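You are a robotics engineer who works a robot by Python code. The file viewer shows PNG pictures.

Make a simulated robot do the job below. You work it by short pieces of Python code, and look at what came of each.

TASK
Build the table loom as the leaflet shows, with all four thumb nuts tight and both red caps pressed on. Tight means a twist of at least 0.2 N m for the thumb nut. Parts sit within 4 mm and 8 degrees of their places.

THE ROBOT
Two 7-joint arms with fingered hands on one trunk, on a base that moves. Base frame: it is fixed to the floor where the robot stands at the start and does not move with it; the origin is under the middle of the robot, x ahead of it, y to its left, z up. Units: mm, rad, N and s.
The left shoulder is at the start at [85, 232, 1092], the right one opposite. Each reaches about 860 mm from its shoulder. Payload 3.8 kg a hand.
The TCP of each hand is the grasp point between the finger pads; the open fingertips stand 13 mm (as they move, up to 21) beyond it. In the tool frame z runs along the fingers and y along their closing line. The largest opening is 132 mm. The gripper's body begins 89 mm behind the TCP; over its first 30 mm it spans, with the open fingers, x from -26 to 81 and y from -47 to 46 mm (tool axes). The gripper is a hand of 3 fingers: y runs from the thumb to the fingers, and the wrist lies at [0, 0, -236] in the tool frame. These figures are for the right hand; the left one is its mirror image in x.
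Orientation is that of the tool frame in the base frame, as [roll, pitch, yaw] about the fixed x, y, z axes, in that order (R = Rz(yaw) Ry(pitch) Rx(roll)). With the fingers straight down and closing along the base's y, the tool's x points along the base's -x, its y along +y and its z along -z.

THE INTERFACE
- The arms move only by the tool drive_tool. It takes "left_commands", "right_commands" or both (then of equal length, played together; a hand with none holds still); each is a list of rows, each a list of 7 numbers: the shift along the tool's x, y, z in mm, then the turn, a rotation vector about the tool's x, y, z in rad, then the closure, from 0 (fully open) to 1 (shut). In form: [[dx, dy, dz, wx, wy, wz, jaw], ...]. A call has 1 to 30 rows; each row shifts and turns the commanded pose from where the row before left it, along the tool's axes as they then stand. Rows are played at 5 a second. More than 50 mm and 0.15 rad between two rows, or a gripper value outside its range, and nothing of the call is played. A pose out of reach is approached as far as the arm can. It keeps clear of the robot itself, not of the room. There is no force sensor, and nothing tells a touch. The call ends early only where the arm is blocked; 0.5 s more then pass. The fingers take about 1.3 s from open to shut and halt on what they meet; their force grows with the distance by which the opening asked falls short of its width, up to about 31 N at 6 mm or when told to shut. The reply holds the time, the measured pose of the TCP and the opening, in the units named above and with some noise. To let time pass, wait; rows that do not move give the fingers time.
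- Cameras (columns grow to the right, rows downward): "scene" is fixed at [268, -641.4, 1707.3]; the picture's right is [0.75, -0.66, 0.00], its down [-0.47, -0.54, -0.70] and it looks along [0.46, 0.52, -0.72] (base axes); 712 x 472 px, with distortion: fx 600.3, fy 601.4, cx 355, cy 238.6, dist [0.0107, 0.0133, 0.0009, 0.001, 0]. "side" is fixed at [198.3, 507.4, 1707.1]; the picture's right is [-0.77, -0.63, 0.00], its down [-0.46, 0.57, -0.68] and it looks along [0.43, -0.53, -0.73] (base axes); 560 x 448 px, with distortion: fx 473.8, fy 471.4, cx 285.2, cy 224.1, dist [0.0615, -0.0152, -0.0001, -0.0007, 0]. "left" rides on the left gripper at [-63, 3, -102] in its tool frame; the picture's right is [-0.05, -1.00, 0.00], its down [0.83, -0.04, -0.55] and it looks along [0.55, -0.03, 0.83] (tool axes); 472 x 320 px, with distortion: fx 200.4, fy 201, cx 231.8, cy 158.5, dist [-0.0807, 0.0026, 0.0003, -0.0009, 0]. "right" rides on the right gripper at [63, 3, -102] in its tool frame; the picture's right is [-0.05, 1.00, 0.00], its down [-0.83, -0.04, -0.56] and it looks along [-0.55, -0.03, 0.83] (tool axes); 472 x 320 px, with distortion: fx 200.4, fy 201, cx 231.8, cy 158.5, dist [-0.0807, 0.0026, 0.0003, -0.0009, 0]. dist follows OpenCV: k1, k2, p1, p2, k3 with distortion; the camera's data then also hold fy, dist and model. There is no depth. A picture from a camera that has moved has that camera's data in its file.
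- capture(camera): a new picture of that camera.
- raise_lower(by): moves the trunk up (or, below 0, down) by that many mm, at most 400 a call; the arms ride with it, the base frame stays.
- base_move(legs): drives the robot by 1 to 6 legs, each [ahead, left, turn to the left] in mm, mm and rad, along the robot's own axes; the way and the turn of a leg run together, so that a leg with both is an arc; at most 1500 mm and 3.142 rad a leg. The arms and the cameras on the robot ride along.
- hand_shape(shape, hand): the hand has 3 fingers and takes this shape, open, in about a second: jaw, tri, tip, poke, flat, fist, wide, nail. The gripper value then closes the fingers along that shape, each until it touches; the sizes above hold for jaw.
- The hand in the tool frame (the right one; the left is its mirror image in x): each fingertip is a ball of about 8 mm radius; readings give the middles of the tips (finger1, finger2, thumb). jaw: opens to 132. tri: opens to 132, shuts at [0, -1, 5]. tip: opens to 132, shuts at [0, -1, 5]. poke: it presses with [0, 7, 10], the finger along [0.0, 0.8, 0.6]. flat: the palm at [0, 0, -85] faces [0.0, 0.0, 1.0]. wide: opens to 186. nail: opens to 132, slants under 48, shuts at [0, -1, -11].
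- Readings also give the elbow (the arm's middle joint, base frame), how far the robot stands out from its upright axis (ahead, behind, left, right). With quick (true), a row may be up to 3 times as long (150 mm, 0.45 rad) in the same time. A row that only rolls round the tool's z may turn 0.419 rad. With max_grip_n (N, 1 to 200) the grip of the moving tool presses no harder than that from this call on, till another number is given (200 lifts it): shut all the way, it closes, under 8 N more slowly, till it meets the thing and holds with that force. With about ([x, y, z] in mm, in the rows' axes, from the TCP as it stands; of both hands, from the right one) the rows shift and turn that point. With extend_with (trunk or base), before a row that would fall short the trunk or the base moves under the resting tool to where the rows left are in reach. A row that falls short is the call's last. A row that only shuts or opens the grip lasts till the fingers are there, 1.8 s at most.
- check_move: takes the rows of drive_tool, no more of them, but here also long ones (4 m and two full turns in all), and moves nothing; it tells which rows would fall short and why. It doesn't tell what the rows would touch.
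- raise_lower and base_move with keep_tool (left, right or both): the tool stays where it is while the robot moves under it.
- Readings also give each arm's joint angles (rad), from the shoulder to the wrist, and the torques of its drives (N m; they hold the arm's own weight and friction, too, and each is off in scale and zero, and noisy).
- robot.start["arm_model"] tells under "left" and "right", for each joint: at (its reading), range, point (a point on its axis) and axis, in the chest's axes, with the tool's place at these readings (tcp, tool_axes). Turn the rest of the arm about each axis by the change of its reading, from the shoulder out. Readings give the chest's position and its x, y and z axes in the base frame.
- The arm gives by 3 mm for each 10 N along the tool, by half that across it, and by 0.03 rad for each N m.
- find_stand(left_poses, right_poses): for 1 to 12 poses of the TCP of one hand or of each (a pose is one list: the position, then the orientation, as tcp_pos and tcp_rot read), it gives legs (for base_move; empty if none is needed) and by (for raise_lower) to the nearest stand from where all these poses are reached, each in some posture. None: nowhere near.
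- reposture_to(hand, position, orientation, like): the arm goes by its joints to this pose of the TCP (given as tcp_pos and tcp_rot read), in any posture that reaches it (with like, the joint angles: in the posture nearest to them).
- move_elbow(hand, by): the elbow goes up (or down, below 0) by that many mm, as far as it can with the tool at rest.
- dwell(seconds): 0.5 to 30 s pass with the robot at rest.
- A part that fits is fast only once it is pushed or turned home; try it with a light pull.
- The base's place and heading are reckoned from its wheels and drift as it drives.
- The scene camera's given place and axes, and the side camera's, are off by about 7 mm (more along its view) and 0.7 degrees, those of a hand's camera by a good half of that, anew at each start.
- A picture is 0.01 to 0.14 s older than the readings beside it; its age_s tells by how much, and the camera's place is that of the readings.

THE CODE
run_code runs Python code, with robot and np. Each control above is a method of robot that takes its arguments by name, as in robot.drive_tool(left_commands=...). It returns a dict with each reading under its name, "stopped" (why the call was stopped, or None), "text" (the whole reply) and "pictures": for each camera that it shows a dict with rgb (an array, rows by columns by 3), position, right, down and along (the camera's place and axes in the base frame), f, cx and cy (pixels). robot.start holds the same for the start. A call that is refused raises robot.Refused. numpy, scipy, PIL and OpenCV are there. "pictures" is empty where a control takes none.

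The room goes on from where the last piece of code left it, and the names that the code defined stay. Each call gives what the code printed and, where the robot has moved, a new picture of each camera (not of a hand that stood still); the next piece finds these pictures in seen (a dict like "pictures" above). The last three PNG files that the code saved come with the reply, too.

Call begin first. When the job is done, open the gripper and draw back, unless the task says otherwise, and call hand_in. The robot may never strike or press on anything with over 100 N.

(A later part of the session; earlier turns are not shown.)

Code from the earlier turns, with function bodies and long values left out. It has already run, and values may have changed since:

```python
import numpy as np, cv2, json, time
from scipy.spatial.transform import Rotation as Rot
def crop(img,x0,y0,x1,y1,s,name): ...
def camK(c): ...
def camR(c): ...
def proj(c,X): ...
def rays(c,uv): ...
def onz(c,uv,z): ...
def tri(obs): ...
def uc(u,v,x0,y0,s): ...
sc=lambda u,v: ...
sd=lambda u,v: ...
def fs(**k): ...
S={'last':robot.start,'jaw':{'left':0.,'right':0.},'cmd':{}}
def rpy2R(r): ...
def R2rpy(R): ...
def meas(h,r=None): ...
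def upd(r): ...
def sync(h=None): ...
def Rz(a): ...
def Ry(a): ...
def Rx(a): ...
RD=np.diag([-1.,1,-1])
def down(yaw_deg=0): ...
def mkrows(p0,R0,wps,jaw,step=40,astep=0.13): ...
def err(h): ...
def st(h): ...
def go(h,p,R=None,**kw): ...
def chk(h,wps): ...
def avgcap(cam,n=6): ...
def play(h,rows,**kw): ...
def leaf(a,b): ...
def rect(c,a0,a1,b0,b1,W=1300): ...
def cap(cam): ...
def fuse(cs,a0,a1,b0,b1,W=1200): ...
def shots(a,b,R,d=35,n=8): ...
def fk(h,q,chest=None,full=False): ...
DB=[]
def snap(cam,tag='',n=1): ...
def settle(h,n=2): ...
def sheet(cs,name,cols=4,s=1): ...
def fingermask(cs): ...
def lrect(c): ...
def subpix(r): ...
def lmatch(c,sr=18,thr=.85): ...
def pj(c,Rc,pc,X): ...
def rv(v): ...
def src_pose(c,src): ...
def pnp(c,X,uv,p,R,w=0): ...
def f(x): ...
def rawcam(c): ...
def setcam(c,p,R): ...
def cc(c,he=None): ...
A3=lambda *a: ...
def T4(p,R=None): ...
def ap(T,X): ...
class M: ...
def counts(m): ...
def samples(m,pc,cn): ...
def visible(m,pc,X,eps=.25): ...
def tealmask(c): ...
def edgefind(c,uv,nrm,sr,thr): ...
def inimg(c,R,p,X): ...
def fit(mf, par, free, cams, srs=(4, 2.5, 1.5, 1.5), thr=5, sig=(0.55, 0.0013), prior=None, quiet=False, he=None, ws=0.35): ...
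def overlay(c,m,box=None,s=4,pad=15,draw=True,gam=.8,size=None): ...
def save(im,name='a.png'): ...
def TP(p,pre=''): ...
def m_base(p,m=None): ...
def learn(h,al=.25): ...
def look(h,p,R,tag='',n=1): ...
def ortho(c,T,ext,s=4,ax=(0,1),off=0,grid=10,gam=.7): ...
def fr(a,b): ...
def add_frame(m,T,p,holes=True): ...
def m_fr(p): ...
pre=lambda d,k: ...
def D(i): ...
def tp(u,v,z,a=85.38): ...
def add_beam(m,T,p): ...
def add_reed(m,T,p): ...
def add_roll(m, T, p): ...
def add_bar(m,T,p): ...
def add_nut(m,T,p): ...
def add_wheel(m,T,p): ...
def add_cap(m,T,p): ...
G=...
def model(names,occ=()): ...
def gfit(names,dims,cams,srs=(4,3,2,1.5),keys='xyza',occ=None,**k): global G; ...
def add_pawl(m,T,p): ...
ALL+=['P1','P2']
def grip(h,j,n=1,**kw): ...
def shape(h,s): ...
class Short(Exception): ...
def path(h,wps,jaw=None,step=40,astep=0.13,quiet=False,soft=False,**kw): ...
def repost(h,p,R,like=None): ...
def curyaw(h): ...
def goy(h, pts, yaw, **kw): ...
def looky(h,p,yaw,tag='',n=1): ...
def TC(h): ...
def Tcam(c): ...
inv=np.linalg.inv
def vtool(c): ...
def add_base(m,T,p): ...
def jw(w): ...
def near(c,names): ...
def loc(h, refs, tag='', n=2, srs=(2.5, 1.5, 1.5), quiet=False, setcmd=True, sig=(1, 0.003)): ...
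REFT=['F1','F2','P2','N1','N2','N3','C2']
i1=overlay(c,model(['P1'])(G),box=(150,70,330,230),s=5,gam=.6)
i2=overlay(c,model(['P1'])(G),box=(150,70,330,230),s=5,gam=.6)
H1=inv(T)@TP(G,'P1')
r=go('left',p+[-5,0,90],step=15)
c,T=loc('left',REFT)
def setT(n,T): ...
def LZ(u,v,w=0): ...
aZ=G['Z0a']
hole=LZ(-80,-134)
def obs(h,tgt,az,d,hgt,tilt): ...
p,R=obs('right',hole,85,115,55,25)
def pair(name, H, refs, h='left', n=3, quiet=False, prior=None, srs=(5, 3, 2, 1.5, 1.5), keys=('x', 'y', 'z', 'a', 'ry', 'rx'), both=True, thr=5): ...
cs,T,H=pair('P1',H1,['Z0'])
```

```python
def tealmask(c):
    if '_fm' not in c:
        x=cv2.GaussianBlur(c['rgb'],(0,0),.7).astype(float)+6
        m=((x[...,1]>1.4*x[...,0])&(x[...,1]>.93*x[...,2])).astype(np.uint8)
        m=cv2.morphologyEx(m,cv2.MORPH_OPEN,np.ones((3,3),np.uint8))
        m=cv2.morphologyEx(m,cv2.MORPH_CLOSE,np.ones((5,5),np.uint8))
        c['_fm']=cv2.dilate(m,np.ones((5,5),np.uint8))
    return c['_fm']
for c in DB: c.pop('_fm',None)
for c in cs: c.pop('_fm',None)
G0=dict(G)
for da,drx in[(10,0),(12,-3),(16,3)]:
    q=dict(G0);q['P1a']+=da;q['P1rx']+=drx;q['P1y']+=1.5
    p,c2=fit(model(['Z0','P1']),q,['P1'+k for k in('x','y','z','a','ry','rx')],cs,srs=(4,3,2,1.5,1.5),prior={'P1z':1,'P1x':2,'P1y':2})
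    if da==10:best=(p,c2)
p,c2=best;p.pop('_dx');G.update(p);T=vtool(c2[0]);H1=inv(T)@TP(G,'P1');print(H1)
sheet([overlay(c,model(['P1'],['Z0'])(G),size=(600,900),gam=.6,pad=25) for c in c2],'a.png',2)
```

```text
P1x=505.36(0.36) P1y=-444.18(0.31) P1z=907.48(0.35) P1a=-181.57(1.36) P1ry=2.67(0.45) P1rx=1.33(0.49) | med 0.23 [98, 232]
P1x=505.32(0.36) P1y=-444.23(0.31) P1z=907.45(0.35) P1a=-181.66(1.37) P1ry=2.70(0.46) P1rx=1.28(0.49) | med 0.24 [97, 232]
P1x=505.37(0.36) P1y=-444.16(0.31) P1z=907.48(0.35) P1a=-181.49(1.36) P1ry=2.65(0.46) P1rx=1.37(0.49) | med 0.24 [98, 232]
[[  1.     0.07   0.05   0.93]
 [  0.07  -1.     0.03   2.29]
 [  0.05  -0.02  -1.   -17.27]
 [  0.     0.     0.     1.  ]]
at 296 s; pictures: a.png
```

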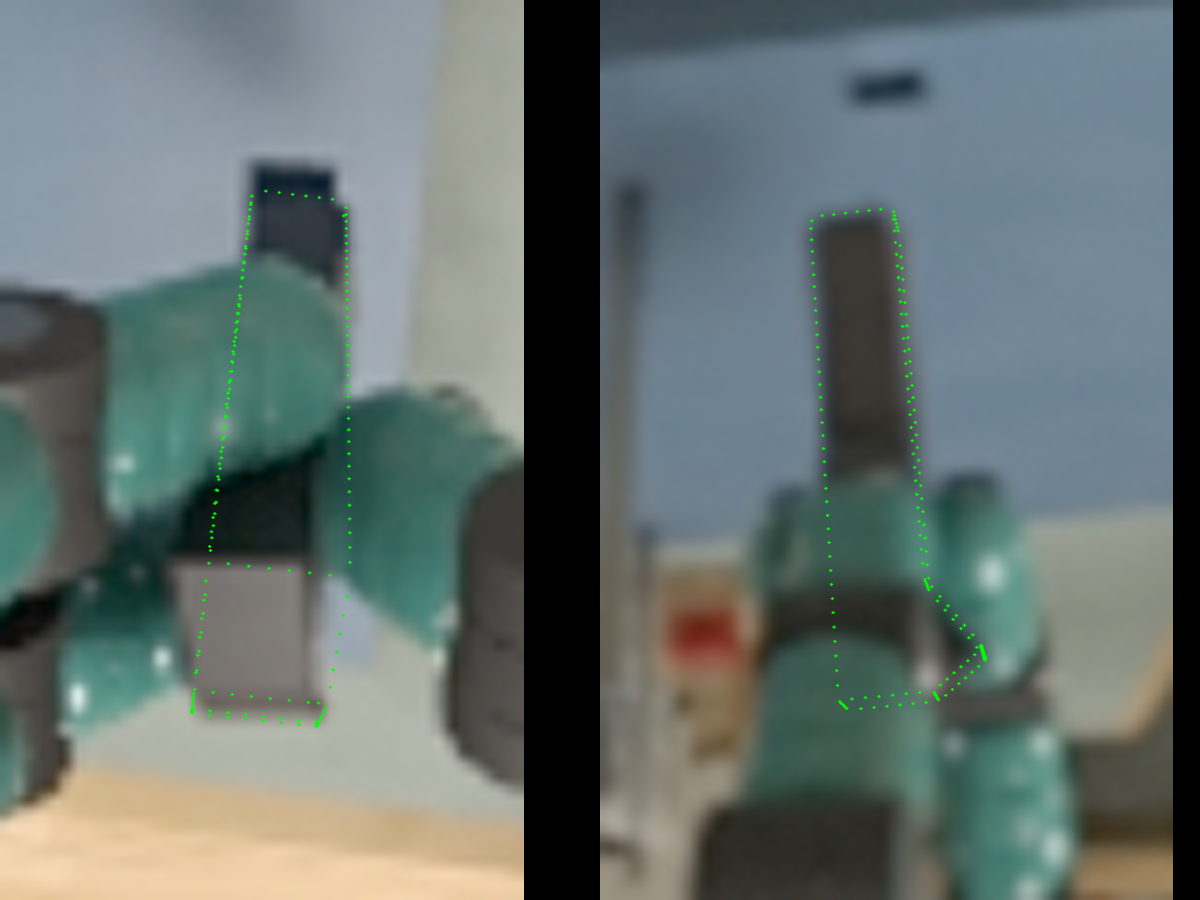

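```python
p,R=S['cmd']['left'];go('left',p+[-5,25,0]);settle('left')
cL={**cc(snap('left','p',4)),'sig':(.8,.002)};cR={**cc(snap('right','p',4)),'sig':(.8,.002)}
_,cs=fit(model(['Z0']),G,[],[cL,cR],srs=(3,2,1.5))
save(overlay(cs[0],M0:=model(['Z0'])(G),box=(200,95,260,190),s=12,draw=False,gam=.5))
```

```text
left pos [ 500.9 -423.3  889.3] err [ 2.52 -1.96  0.3 ] [-0.1   0.23  0.39] w 1.9 q [ 2.16  0.71 -1.43  1.73 -1.38  1.48  0.57] t 296.2
 | med 0.21 [78, 195]
at 297 s; pictures: scene, left, side, a.png
```

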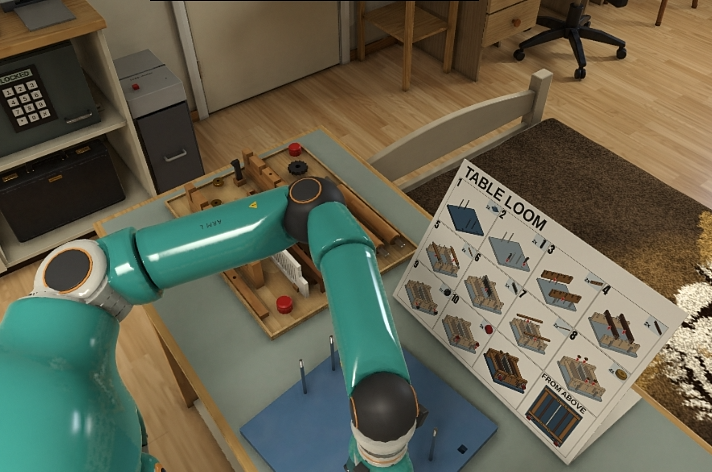

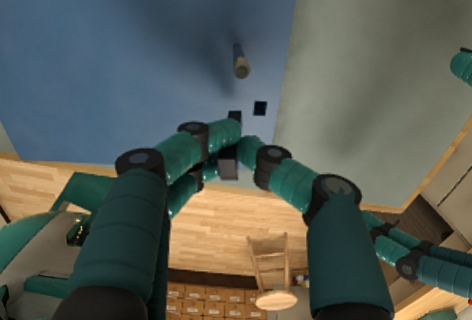

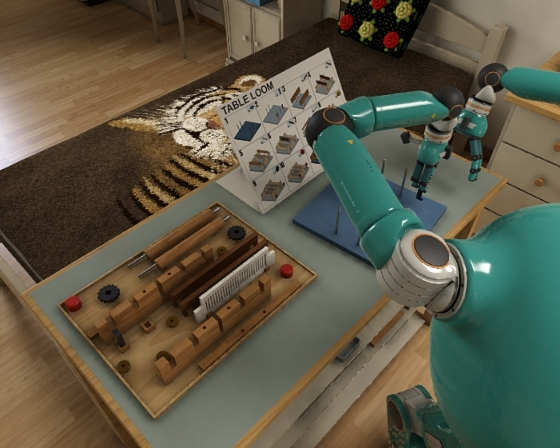

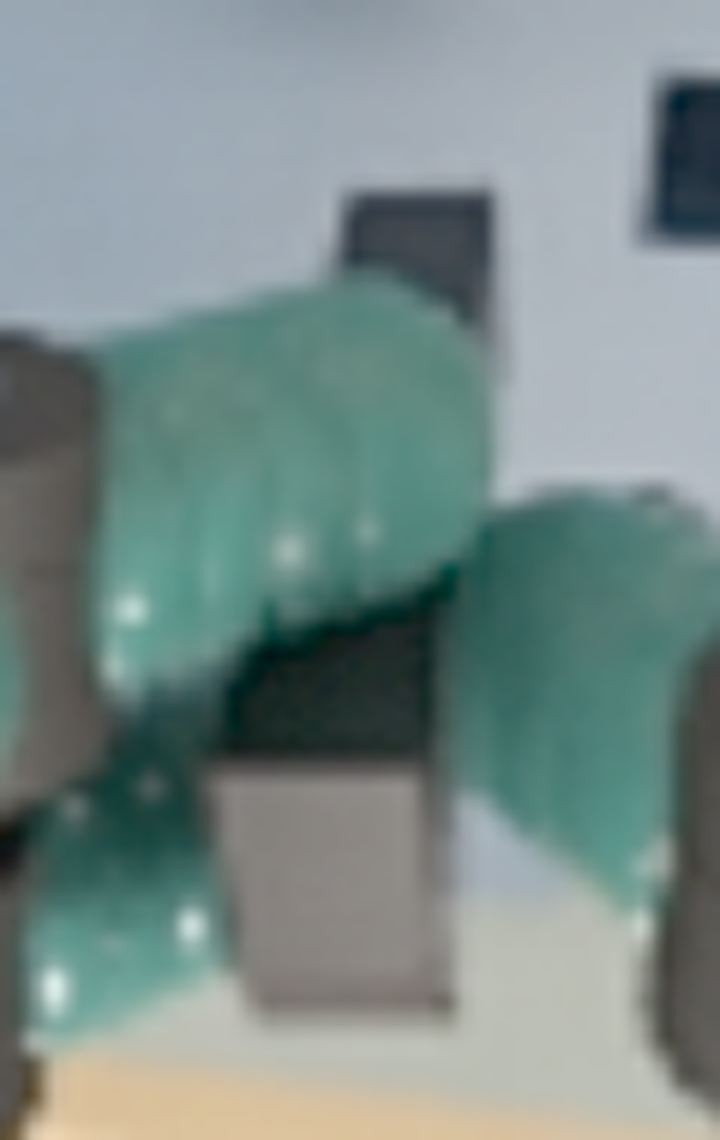

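```python
import inspect
def fit(mf,par,free,cams,srs=(4,2.5,1.5,1.5),thr=5,sig=(.55,.0013),prior=None,quiet=False,he=None,ws=.35,pts=()):
    par=dict(par);nf=len(free);nc=len(cams);nh=6 if he else 0
    x=np.r_[[par[k] for k in free],np.zeros(6*nc+nh)];x0=x.copy()
    base=[(np.array(c['position']),camR(c).T) for c in cams]
    pp=lambda x:{**par,**dict(zip(free,x[:nf]))}
    mk=lambda x:mf(pp(x))
    def cp(x,i):
        p,R=base[i];d=x[nf+6*i:nf+6*i+6]
        if he and cams[i]['cam']==he: hh=x[-6:];p,R=p+R@hh[:3],R@rv(hh[3:]*.01)
        return p+d[:3],rv(d[3:]*.01)@R
    def pres(x):
        q=pp(x);o=[]
        for i,n,X,uv in pts:
            p,R=cp(x,i);o.append(pj(cams[i],R.T,p,ap(TP(q,n),[X]))[0]-uv)
        return np.array(o).ravel()
    pw=np.zeros(len(x))
    for j,k in enumerate(free): pw[j]=1/(prior or {}).get(k,30)
    for i,c in enumerate(cams):
        sg=c.get('sig',sig);pw[nf+6*i:nf+6*i+6]=[1/sg[0]]*3+[.01/sg[1]]*3
    if he:pw[-6:]=1/3
    cn=counts(mk(x))
    for sr in srs:
        m=mk(x);ms=[]
        for j in range(nf): y=x.copy();y[j]+=.02;ms.append(mk(y))
        rows=[];res=[];wts=[];info=[]
        for i,c in enumerate(cams):
            p,R=cp(x,i);X,Tn,W=samples(m,p,cn);uv,ok=inimg(c,R,p,X);ok&=visible(m,p,X)&(W>0)
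            k=np.where(ok)[0]
            if len(k): k=k[tealmask(c)[uv[k,1].round().astype(int),uv[k,0].round().astype(int)]==0]
            if len(k)==0: info.append(0);continue
            tg=pj(c,R.T,p,X[k]+Tn[k]*.1)-uv[k];tg/=np.linalg.norm(tg,axis=1,keepdims=True)+1e-12;nr=np.c_[tg[:,1],-tg[:,0]]
            d,g,gm=edgefind(c,uv[k],nr,sr,thr);k=k[g];nr=nr[g];d=d[g];info.append(len(k))
            if len(k)==0: continue
            J=np.zeros((len(k),len(x)))
            for j in range(nf): J[:,j]=((pj(c,R.T,p,samples(ms[j],p,cn)[0][k])-uv[k])*nr).sum(1)/.02
            for j in list(range(nf+6*i,nf+6*i+6))+list(range(len(x)-nh,len(x))):
                y=x.copy();y[j]+=.01;p2,R2=cp(y,i);J[:,j]=((pj(c,R2.T,p2,X[k])-uv[k])*nr).sum(1)/.01
            rows.append(J);res.append(d);wts.append(W[k]*np.minimum(1,gm[g]/20))
        J=np.vstack(rows);d=np.concatenate(res);W=np.concatenate(wts);dx=np.zeros(len(x))
        Hp=np.diag(pw**2);bp=-pw**2*(x-x0)
        if len(pts):
            r0=pres(x);Jp=np.array([(pres(x+.01*e)-r0)/.01 for e in np.eye(len(x))]).T;Hp=Hp+Jp.T@Jp/.2**2;bp=bp-Jp.T@r0/.2**2
        for it in range(8):
            r=d-J@dx;cs_=max(.35,sr/4) if it>1 else sr;w=W/(1+(r/cs_)**2)/ws**2/3
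            Hs=(J*w[:,None]).T@J+Hp;dx=np.linalg.solve(Hs,(J*w[:,None]).T@d+bp)
        x=x+dx
    sd=np.sqrt(np.diag(np.linalg.inv(Hs)));par.update(zip(free,map(float,x[:nf])))
    if not quiet:
        print(' '.join(f'{k}={x[j]:.2f}({sd[j]:.2f})' for j,k in enumerate(free)),'| med',np.round(np.median(abs(r)),2),info)
        if he:print('he',x[-6:],sd[-6:])
        if len(pts):print('pts',pres(x))
    par['_dx']=x[nf:]
    return par,[setcam(c,*cp(x,i)) for i,c in enumerate(cams)]
K6=('x','y','z','a','ry','rx')
setT('P1',vtool(cs[0])@H1)
pts=[(0,'P1',X,np.array(uc(*uv,200,95,12))) for X,uv in[((-6,-5,-66),(340,190)),((-6,5,-66),(494,191)),((-6,-5,0),(208,766)),((-6,5,0),(424,764)),((12.5,-5,-4.7),(258,1024)),((12.5,5,-4.7),(455,1022))]]
p,c2=fit(model(['Z0','P1']),G,['P1'+k for k in K6],cs,srs=(3,3,2,1.5,1.5),pts=pts);p.pop('_dx');G.update(p);H1=inv(vtool(c2[0]))@TP(G,'P1');print(H1)
sheet([overlay(c,model(['P1'],['Z0'])(G),size=(600,900),gam=.6,pad=25) for c in c2],'a.png',2)
```

```text
P1x=499.32(0.24) P1y=-419.01(0.12) P1z=905.77(0.36) P1a=188.73(0.30) P1ry=0.70(0.18) P1rx=4.35(0.13) | med 0.24 [111, 235]
pts [ 0.14  0.26 -0.07 -0.21 -0.58  0.11  0.62  0.12 -0.26 -0.23  0.19 -0.02]
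[[  0.99  -0.11   0.02   0.75]
 [ -0.11  -0.99   0.08   4.07]
 [  0.02  -0.08  -1.   -16.72]
 [  0.     0.     0.     1.  ]]
at 297 s; pictures: a.png
```

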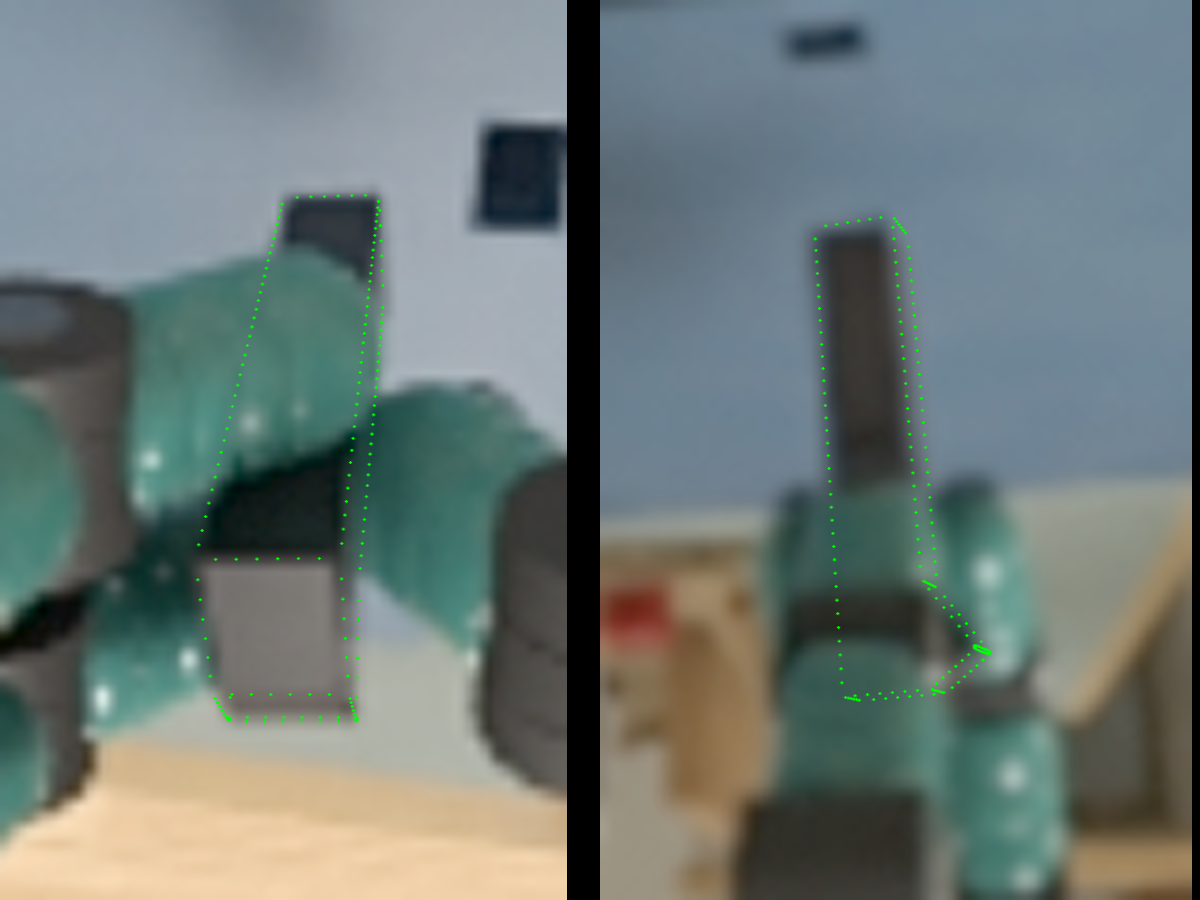

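```python
def TZ(u,v,w,a=0): return TP(G,'Z0')@T4([u,v,w],Rz(np.radians(a)))
def moveT(h,T,**k): return go(h,T[:3,3],T[:3,:3],**k)
def rel(n,Tg):
    E=inv(Tg)@TP(G,n);return E
def setcmd(h,T): S['cmd'][h]=(T[:3,3].copy(),T[:3,:3].copy())
setcmd('left',vtool(c2[0]))
Tg=TZ(-80,-134,66,180)
moveT('left',T4([0,0,12])@Tg@inv(H1),step=10);moveT('left',T4([0,0,3.5])@Tg@inv(H1),step=4);settle('left')
def pairH(name,H,refs,Tg,probe,h='left',size=(700,800),pad=25,prior=(.3,.3,.3,.3,.2,.2),both=True,box=None,thr=5,srs=(2,1.5,1.5)):
    cs,T,H2=pair(name,H,refs,h=h,prior=prior,srs=srs,both=both,thr=thr)
    E=inv(Tg)@TP(G,name);print('err at probes',ap(E,probe)-np.array(probe),'rot',np.degrees(Rot.from_matrix(E[:3,:3]).as_rotvec()),'tool-cmd',T[:3,3]-S['cmd'][h][0])
    sheet([overlay(c,model([name],refs)(G),size=size,gam=.6,pad=pad,box=box) for c in cs],'a.png',len(cs))
    return cs,T,H2
cs,T,H=pairH('P1',H1,['Z0'],Tg,[(0,0,-66)])
```

```text
left pos [ 502.8 -449.   880. ] err [-0.74  0.16 -0.01] [-0.04 -0.04 -0.31] w 1.9 q [ 2.16  0.59 -1.44  1.53 -1.35  1.54  0.36] t 297.6
left pos [ 502.2 -449.1  873.4] err [-1.34  0.06  1.89] [-0.1  -0.15 -0.3 ] w 1.9 q [ 2.15  0.59 -1.45  1.53 -1.36  1.53  0.36] t 298.5
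P1x=502.99(0.18) P1y=-445.28(0.17) P1z=890.55(0.24) P1a=-178.05(0.29) P1ry=0.12(0.17) P1rx=0.19(0.17) | med 0.23 [94, 223]
err at probes [[ 0.22 -0.85  5.55]] rot [ 0.19  0.12 -0.27] tool-cmd [-0.34  1.03  1.82]
at 299 s; pictures: scene, left, side, a.png
```

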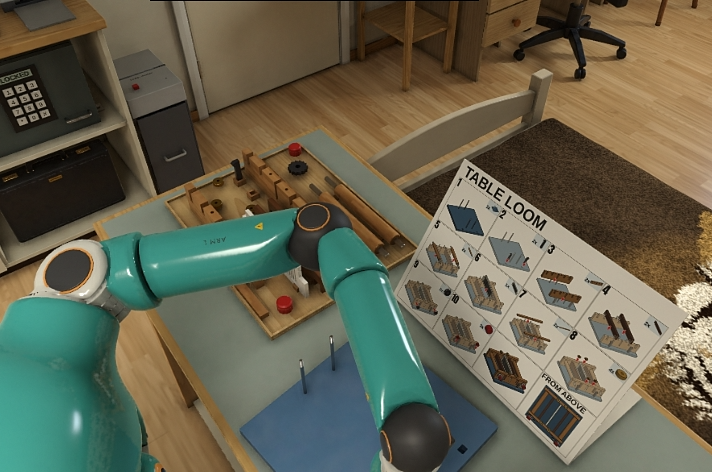

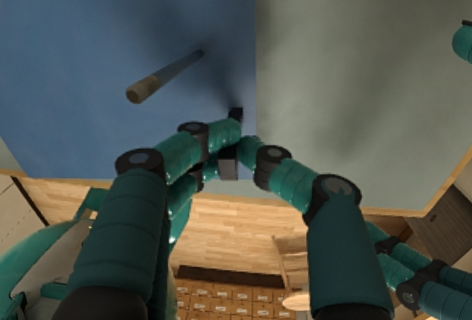

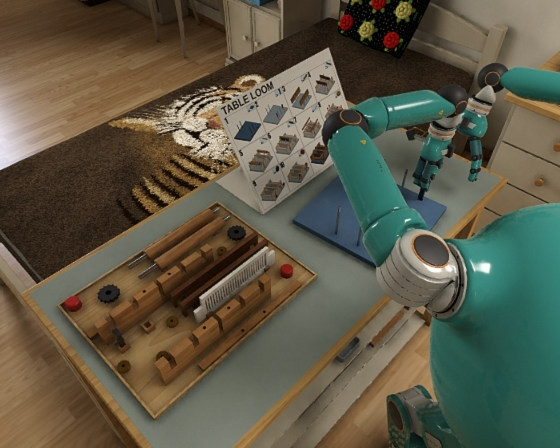

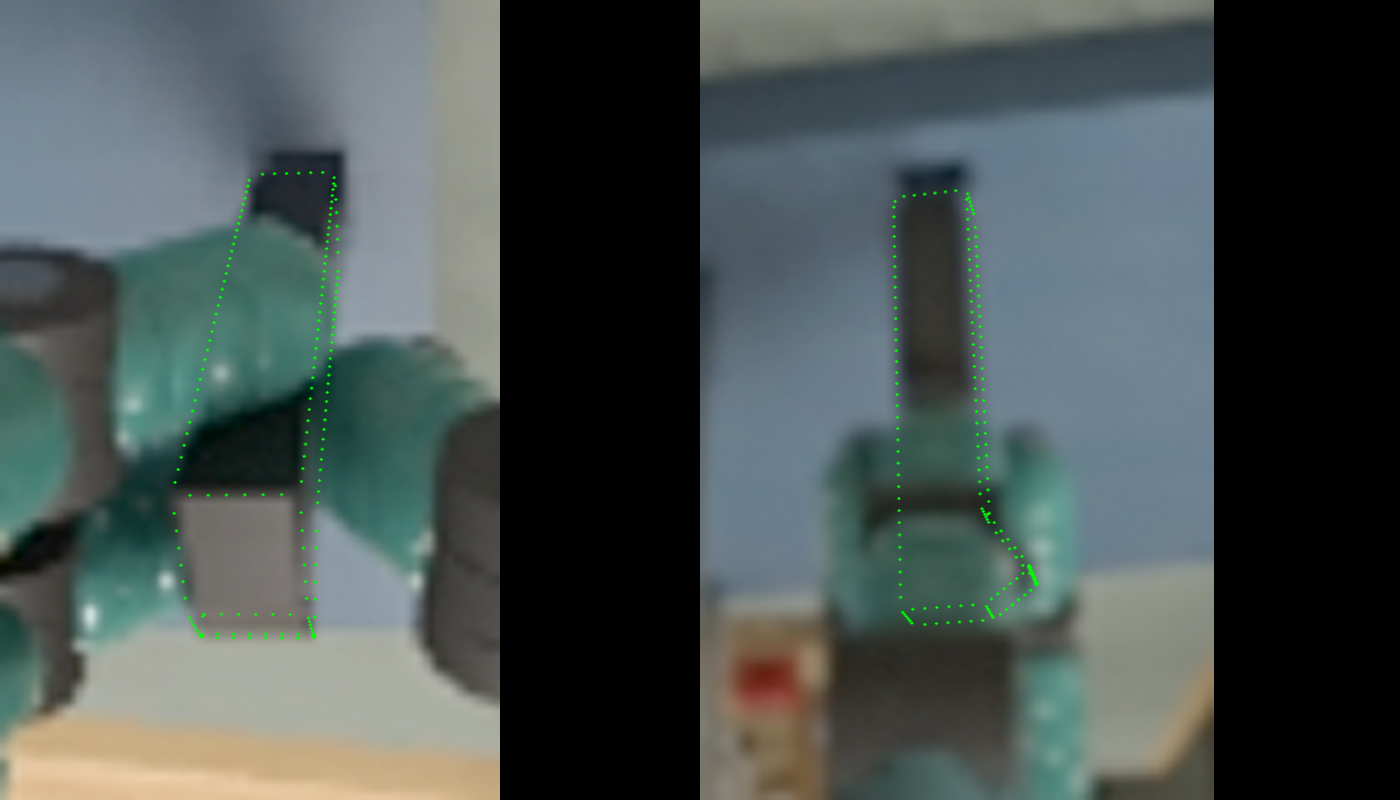

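```python
setcmd('left',T);moveT('left',T4([0,0,2])@Tg@inv(H1),step=1.5);settle('left')
cs,T,H=pairH('P1',H1,['Z0'],Tg,[(0,0,-66)])
```

```text
left pos [ 504.8 -450.   869.4] err [ 1.26 -0.84 -0.61] [-0.1  -0.15 -0.3 ] w 1.9 q [ 2.14  0.58 -1.45  1.53 -1.36  1.53  0.36] t 299.9
P1x=504.32(0.18) P1y=-446.64(0.17) P1z=886.35(0.23) P1a=-178.08(0.29) P1ry=0.08(0.17) P1rx=0.20(0.16) | med 0.23 [100, 221]
err at probes [[-1.01  0.58  1.35]] rot [ 0.2   0.07 -0.3 ] tool-cmd [ 0.93 -0.28 -0.6 ]
at 300 s; pictures: scene, left, side, a.png
```

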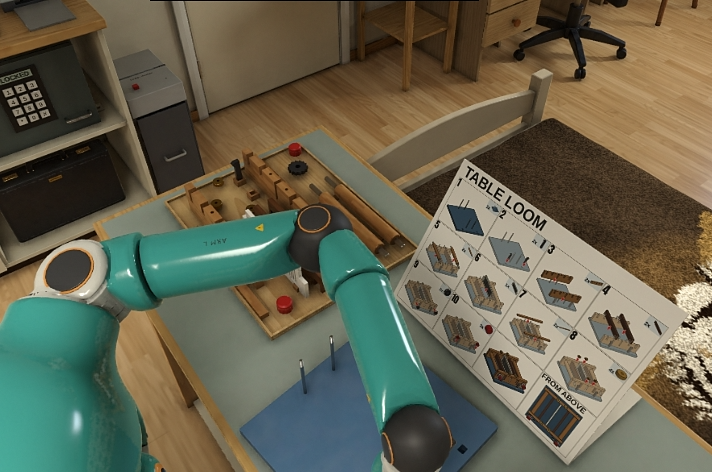

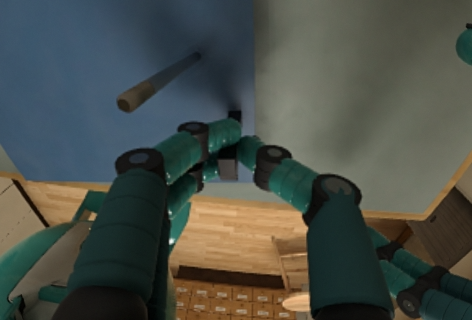

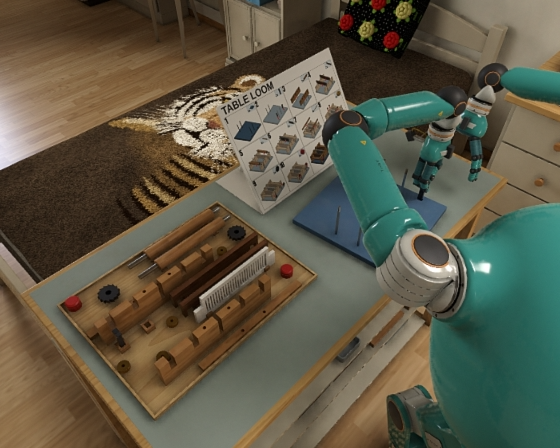

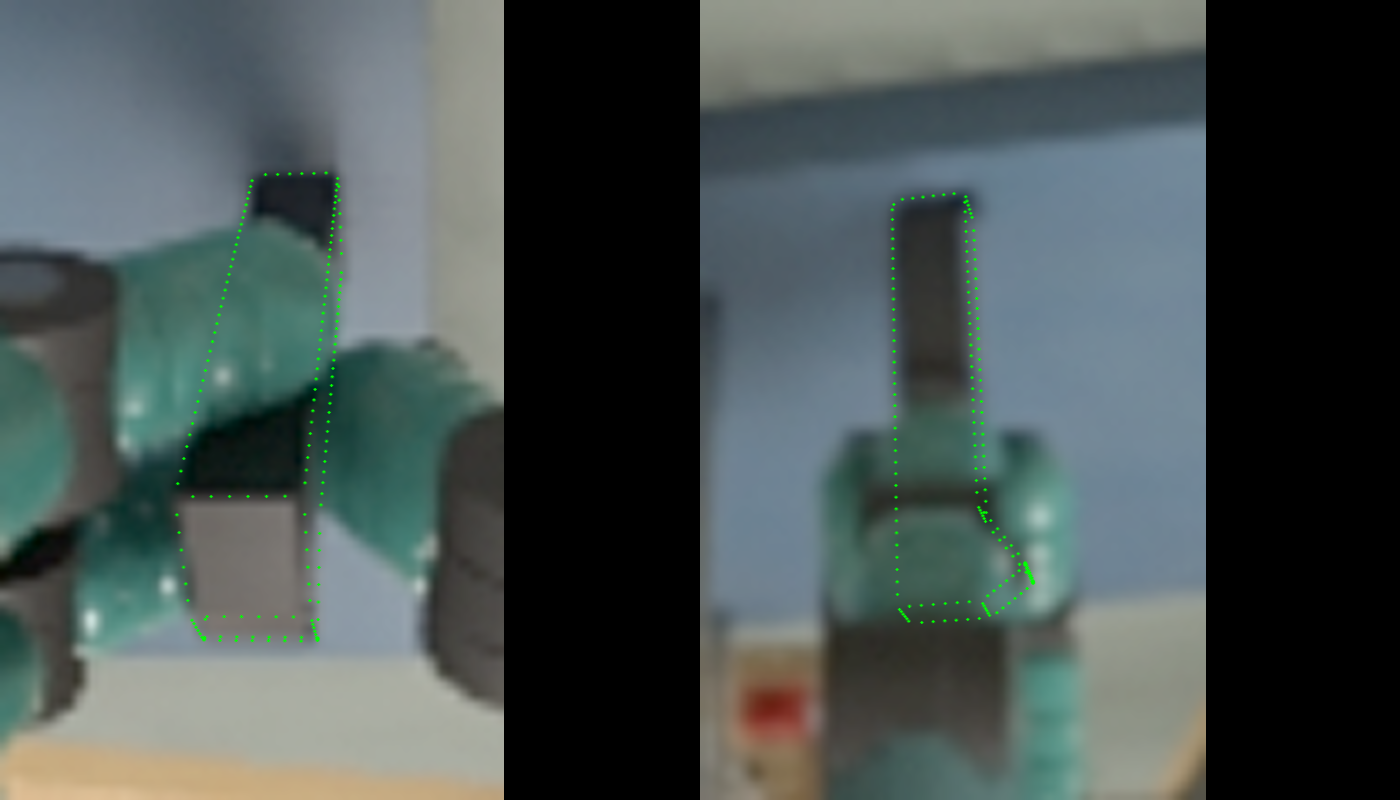

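```python
def nudge(h,d,n=1,**k):
    p,R=S['cmd'][h];d=np.array(d,float)/n
    return play(h,[[*map(float,R.T@d),0,0,0,S['jaw'][h]]]*n,**k)
nudge('left',[0,0,8],4);tot=np.zeros(3);b0=None
for d in [(0,0,0),(0,0,0),(.3,0,0),(.3,0,0),(.3,0,0),(.3,0,0),(-.3,0,0),(-.3,0,0),(-.3,0,0),(-.3,0,0),(0,.5,0),(0,.5,0),(0,-.5,0),(0,-.5,0),(0,0,-1),(0,0,-1),(0,0,-1),(0,0,3),(0,0,0),(0,0,-3),(0,0,3)]:
    nudge('left',d);tot+=d
    cs,T,_=pair('P1',H1,['Z0'],prior=(.3,.3,.3,.3,.2,.2),srs=(2,1.5),quiet=True,n=2);b=ap(TP(G,'P1'),[0,0,-66]);m_=meas('left')[0]
    if b0 is None:b0=b;m0=m_
    print(d,'vis-cmd',b-b0-tot,'meas-cmd',m_-m0-tot,S['last']['clock'])
```

```text
(0, 0, 0) vis-cmd [0. 0. 0.] meas-cmd [0. 0. 0.] 301.8
(0, 0, 0) vis-cmd [-0.11 -0.03 -0.03] meas-cmd [-0.1  0.  -0.1] 302.1
(0.3, 0, 0) vis-cmd [-0.44 -0.04 -0.16] meas-cmd [-0.4  0.  -0.1] 302.4
(0.3, 0, 0) vis-cmd [-0.81 -0.04 -0.16] meas-cmd [-0.8  0.  -0.1] 302.7
(0.3, 0, 0) vis-cmd [-1.11 -0.04 -0.16] meas-cmd [-1.1  0.  -0.1] 303.0
(0.3, 0, 0) vis-cmd [-0.44 -1.1   0.25] meas-cmd [ 0.3 -0.6  0.1] 303.5
(-0.3, 0, 0) vis-cmd [-0.25 -0.94  0.2 ] meas-cmd [ 0.5 -0.6  0. ] 303.8
(-0.3, 0, 0) vis-cmd [-1.4  -0.94 -0.18] meas-cmd [-1.7 -0.5 -1.3] 304.2
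(-0.3, 0, 0) vis-cmd [-0.66 -0.05 -0.33] meas-cmd [ 0.6 -0.1 -0.5] 304.7
(-0.3, 0, 0) vis-cmd [-0.33 -0.08 -0.43] meas-cmd [ 0.9 -0.1 -0.6] 305.0
(0, 0.5, 0) vis-cmd [-0.28 -0.53 -0.51] meas-cmd [ 1.  -0.6 -0.6] 305.3
(0, 0.5, 0) vis-cmd [-1.13 -0.2  -0.47] meas-cmd [-0.8  0.  -0.6] 305.8
(0, -0.5, 0) vis-cmd [-1.06  0.19 -0.32] meas-cmd [-0.7  0.5 -0.6] 306.1
(0, -0.5, 0) vis-cmd [-0.78 -0.31 -0.39] meas-cmd [-0.1 -1.2 -0.4] 306.7
(0, 0, -1) vis-cmd [-0.69 -0.06 -0.49] meas-cmd [-0.4 -0.2  0.1] 307.2
(0, 0, -1) vis-cmd [-0.77 -0.14 -0.65] meas-cmd [-0.4 -1.1 -1.9] 307.7
(0, 0, -1) vis-cmd [-0.82 -0.22 -0.66] meas-cmd [-0.7 -0.6 -1.1] 308.2
(0, 0, 3) vis-cmd [-0.94 -0.12 -0.48] meas-cmd [-0.4  0.5 -1.2] 308.9
(0, 0, 0) vis-cmd [-0.98 -0.17 -0.22] meas-cmd [-0.4  0.5 -1. ] 309.1
(0, 0, -3) vis-cmd [-0.89 -0.21  0.47] meas-cmd [-1.9  0.   0.6] 309.7
(0, 0, 3) vis-cmd [-0.97 -0.16  0.13] meas-cmd [-0.9 -1.4  0.3] 310.4
at 310 s; pictures: scene, left, side
```

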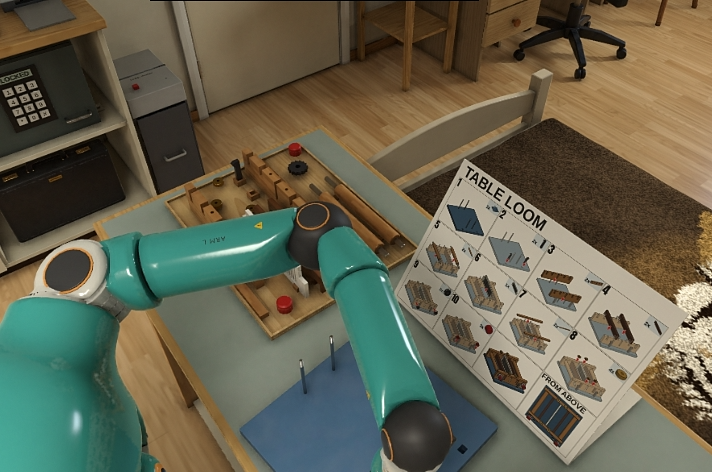

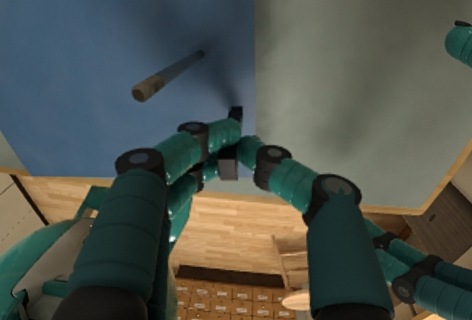

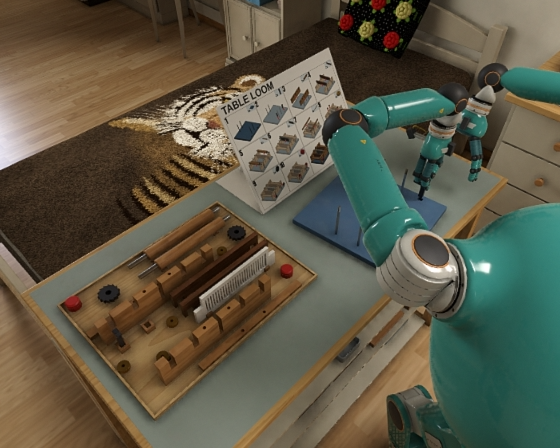

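```python
def align(name,H,refs,Tg,probe,hs,h='left',up=(0,0,1),both=True,prior=(.3,.3,.3,.3,.2,.2),gain=1.,thr=5,show=True,size=(700,800),pad=25,box=None,srs=(2,1.5,1.5)):
    # go through the heights hs above Tg; after each, shift the aim by the measured error
    up=np.array(up,float)
    for i,z in enumerate(hs):
        want=T4(up*z)@Tg
        moveT(h,want@inv(H),step=4,quiet=True);settle(h,1)
        cs,T,H2=pair(name,H,refs,h=h,prior=prior,srs=srs,both=both,quiet=True,thr=thr)
        E=inv(want)@TP(G,name);print(z,'err',np.round(ap(E,probe)-np.array(probe),2).tolist(),'rot',np.degrees(Rot.from_matrix(E[:3,:3]).as_rotvec()))
        Tn=TP(G,name)@inv(H);pc,Rc=S['cmd'][h];g=gain if i==0 else gain*.6
        S['cmd'][h]=(pc+g*(Tn[:3,3]-pc),Rot.from_rotvec(g*Rot.from_matrix(Tn[:3,:3]@Rc.T).as_rotvec()).as_matrix()@Rc)
    if show: sheet([overlay(c,model([name],refs)(G),size=size,gam=.6,pad=pad,box=box) for c in cs],'a.png',len(cs))
    return cs,T,H2
setcmd('left',TP(G,'P1')@inv(H1))
cs,T,H=align('P1',H1,['Z0'],Tg,[(0,0,-66)],[6,4,1.8])
```

```text
6 err [[-0.36, -0.49, -0.11]] rot [-0.08 -0.19  0.24]
4 err [[0.54, 0.41, 0.05]] rot [-0.14 -0.29  0.25]
1.8 err [[0.25, 0.44, -0.51]] rot [ 0.17  0.13 -0.27]
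at 313 s; pictures: scene, left, side, a.png
```

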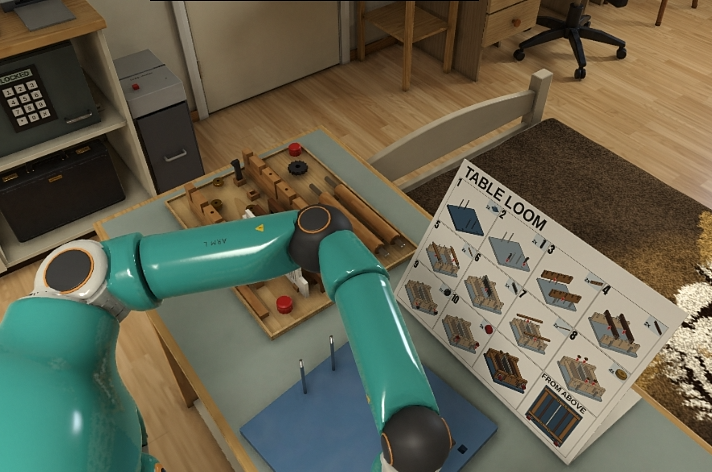

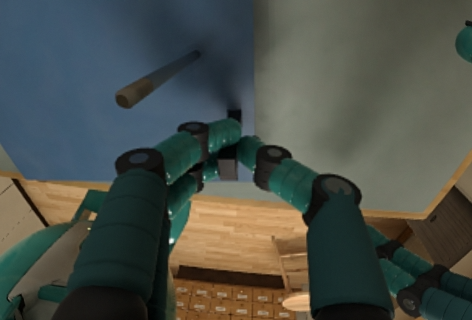

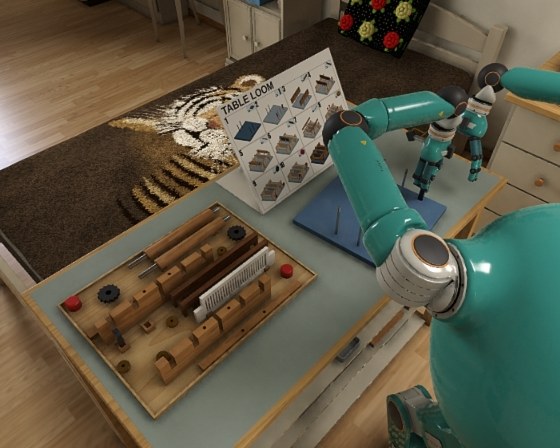

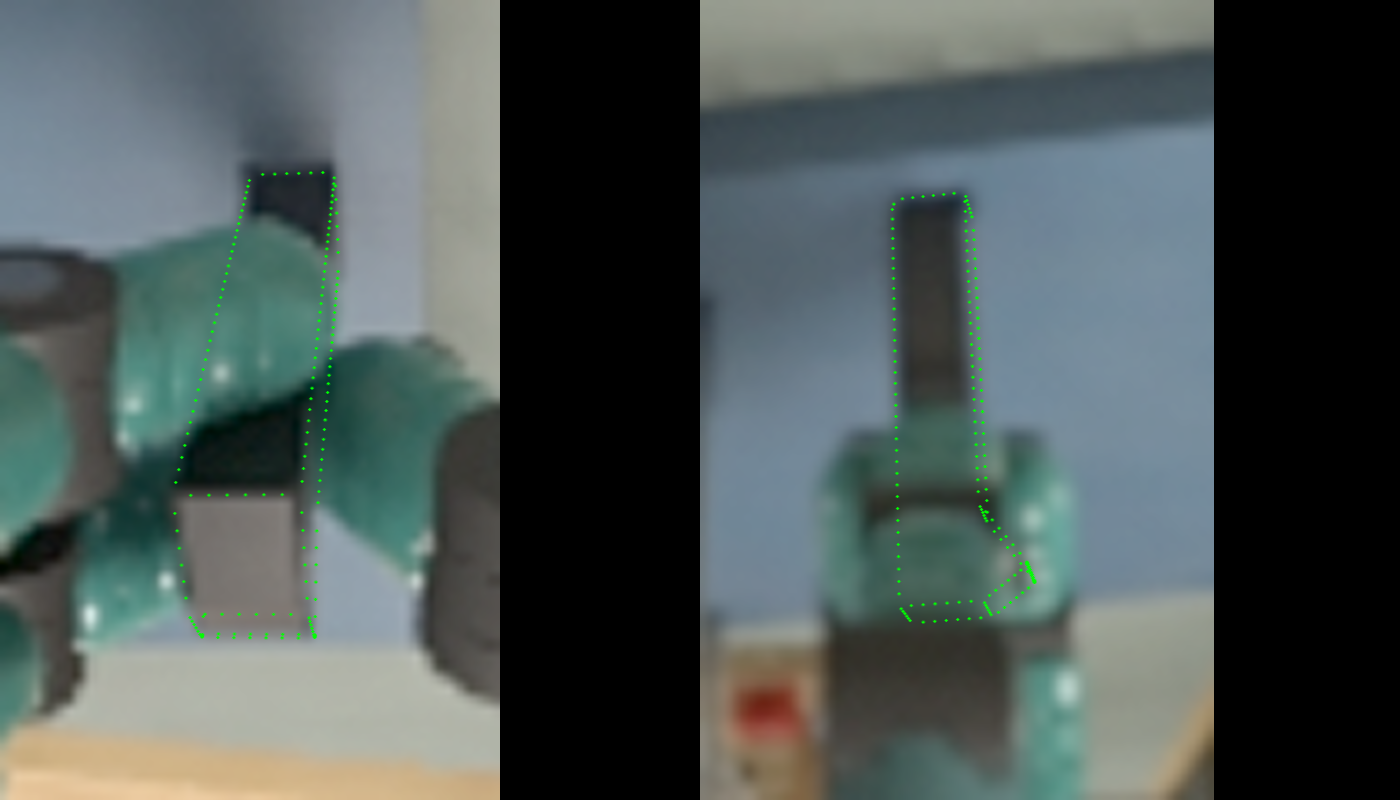

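```python
for z in(-1,-3.5):
    moveT('left',T4([0,0,z])@Tg@inv(H1),step=1.5);settle('left',1);print(S['last']['left_fingertips'])
    cs,T,H=pairH('P1',H1,['Z0'],Tg,[(0,0,-66)]);print(H[:3,3]-H1[:3,3])
```

```text
left pos [ 503.6 -450.4  866.4] err [ 0.06 -1.24 -0.61] [-0.15  0.02 -0.19] w 1.9 q [ 2.14  0.58 -1.45  1.53 -1.37  1.53  0.36] t 313.6
[[-11.8, 3.9, 4.1], [12.3, 8.6, 6.0], [0.7, -8.8, 2.2]]
P1x=503.17(0.18) P1y=-446.55(0.17) P1z=883.74(0.24) P1a=-178.08(0.29) P1ry=0.05(0.18) P1rx=0.18(0.17) | med 0.26 [96, 220]
err at probes [[ 0.16  0.42 -1.27]] rot [ 0.18  0.05 -0.3 ] tool-cmd [-0.1  -0.21 -0.37]
[ 0.09 -0.05 -0.12]
left pos [ 504.3 -451.3  864.3] err [ 0.76 -2.14 -0.21] [-0.15  0.02 -0.19] w 1.9 q [ 2.13  0.58 -1.45  1.52 -1.37  1.52  0.36] t 314.7
[[-11.8, 3.9, 4.1], [12.3, 8.6, 6.0], [0.7, -8.8, 2.2]]
P1x=503.72(0.18) P1y=-446.56(0.17) P1z=880.76(0.23) P1a=-178.00(0.29) P1ry=-0.11(0.18) P1rx=0.10(0.17) | med 0.27 [91, 216]
err at probes [[-0.21  0.35 -4.24]] rot [ 0.1  -0.11 -0.22] tool-cmd [ 0.34 -0.41 -0.59]
[0.02 0.13 0.15]
at 315 s; pictures: scene, left, side, a.png
```

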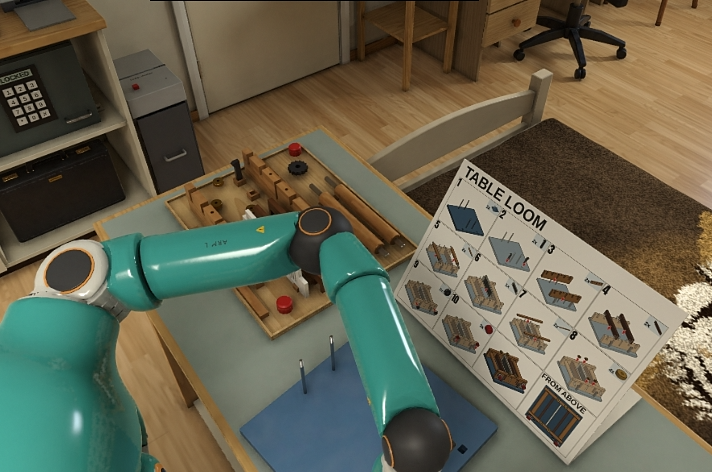

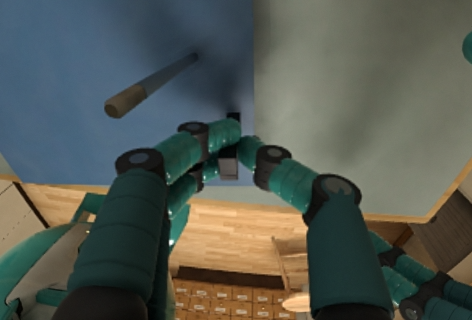

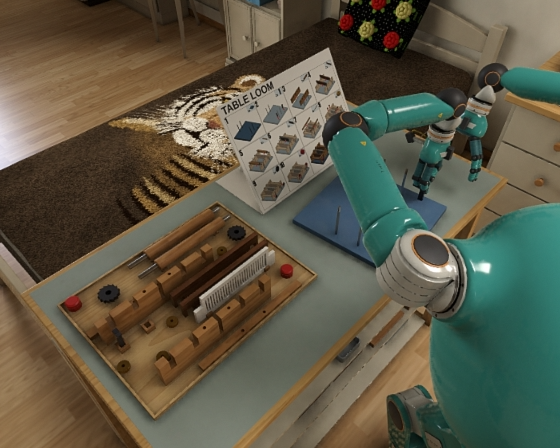

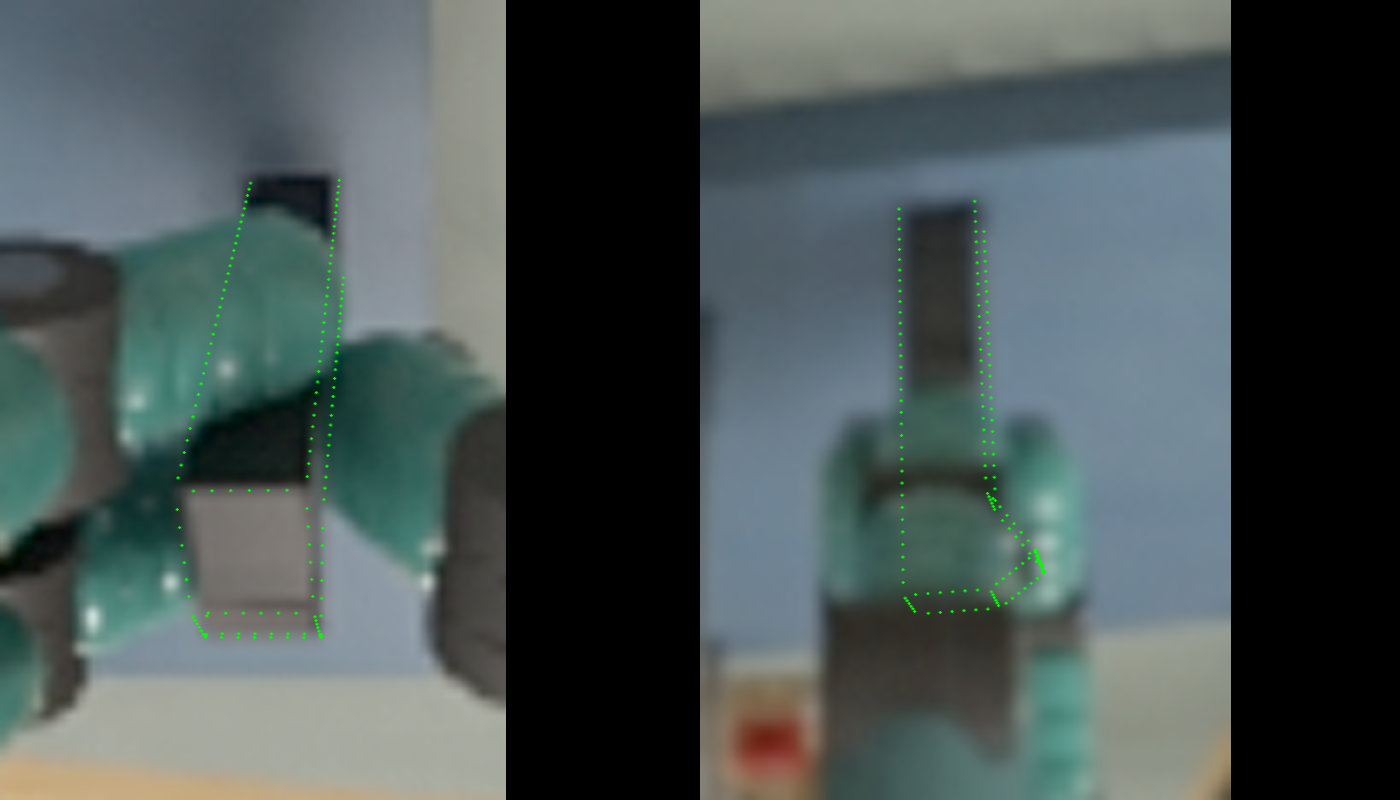

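```python
for z in(-6,-8.5,-11,-13,-15):
    moveT('left',T4([0,0,z])@Tg@inv(H1),step=1.5,quiet=True);settle('left',1);print(z,S['last']['left_fingertips'],S['last']['left_joint torques'])
    cs,T,H=pair('P1',H1,['Z0'],prior=(.4,.4,1,.3,.3,.3),srs=(2.5,1.5,1.5),quiet=True)
    dz=T[2,3]-S['cmd']['left'][0][2];print('   pawl top',G['P1z']-819,'tool-cmd',T[:3,3]-S['cmd']['left'][0],'slip',H[:3,3]-H1[:3,3])
    if dz>1 or H[2,3]-H1[2,3]<-1.2: break
sheet([overlay(c,model(['P1'],['Z0'])(G),size=(600,800),gam=.6,pad=25) for c in cs],'a.png',2)
```

```text
-6 [[-11.8, 3.9, 4.1], [12.3, 8.6, 6.0], [0.7, -8.8, 2.2]] [17.21, 4.36, 5.76, -0.71, -0.09, -0.06, -0.05]
   pawl top 58.78867978752055 tool-cmd [ 0.34 -0.36 -0.62] slip [0.06 0.03 0.59]
-8.5 [[-11.8, 3.9, 4.1], [12.3, 8.6, 6.0], [0.7, -8.8, 2.2]] [16.78, 4.99, 5.5, -0.6, -0.07, -0.07, -0.06]
   pawl top 56.64001026323854 tool-cmd [-0.22 -0.59 -0.72] slip [0.01 0.1  0.14]
-11 [[-11.8, 3.9, 4.1], [12.3, 8.6, 6.0], [0.7, -8.8, 2.2]] [17.06, 4.04, 5.47, -0.73, -0.07, -0.08, -0.06]
   pawl top 54.05295273654883 tool-cmd [-0.1  -0.51 -0.66] slip [-0.01  0.1   0.3 ]
-13 [[-11.8, 3.9, 4.1], [12.3, 8.6, 6.0], [0.7, -8.8, 2.2]] [17.18, 4.41, 5.87, -0.42, -0.11, -0.08, -0.05]
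   pawl top 52.22114772108466 tool-cmd [-0.14 -0.44 -0.64] slip [-0.01  0.1   0.15]
-15 [[-11.8, 3.9, 4.1], [12.3, 8.6, 6.0], [0.4, -8.1, 3.2]] [16.48, 4.29, 5.38, -0.42, -0.03, -0.04, -0.07]
   pawl top 52.29015926585805 tool-cmd [-0.24 -0.36  0.88] slip [ 0.05 -0.06 -0.42]
at 320 s; pictures: scene, left, side, a.png
```

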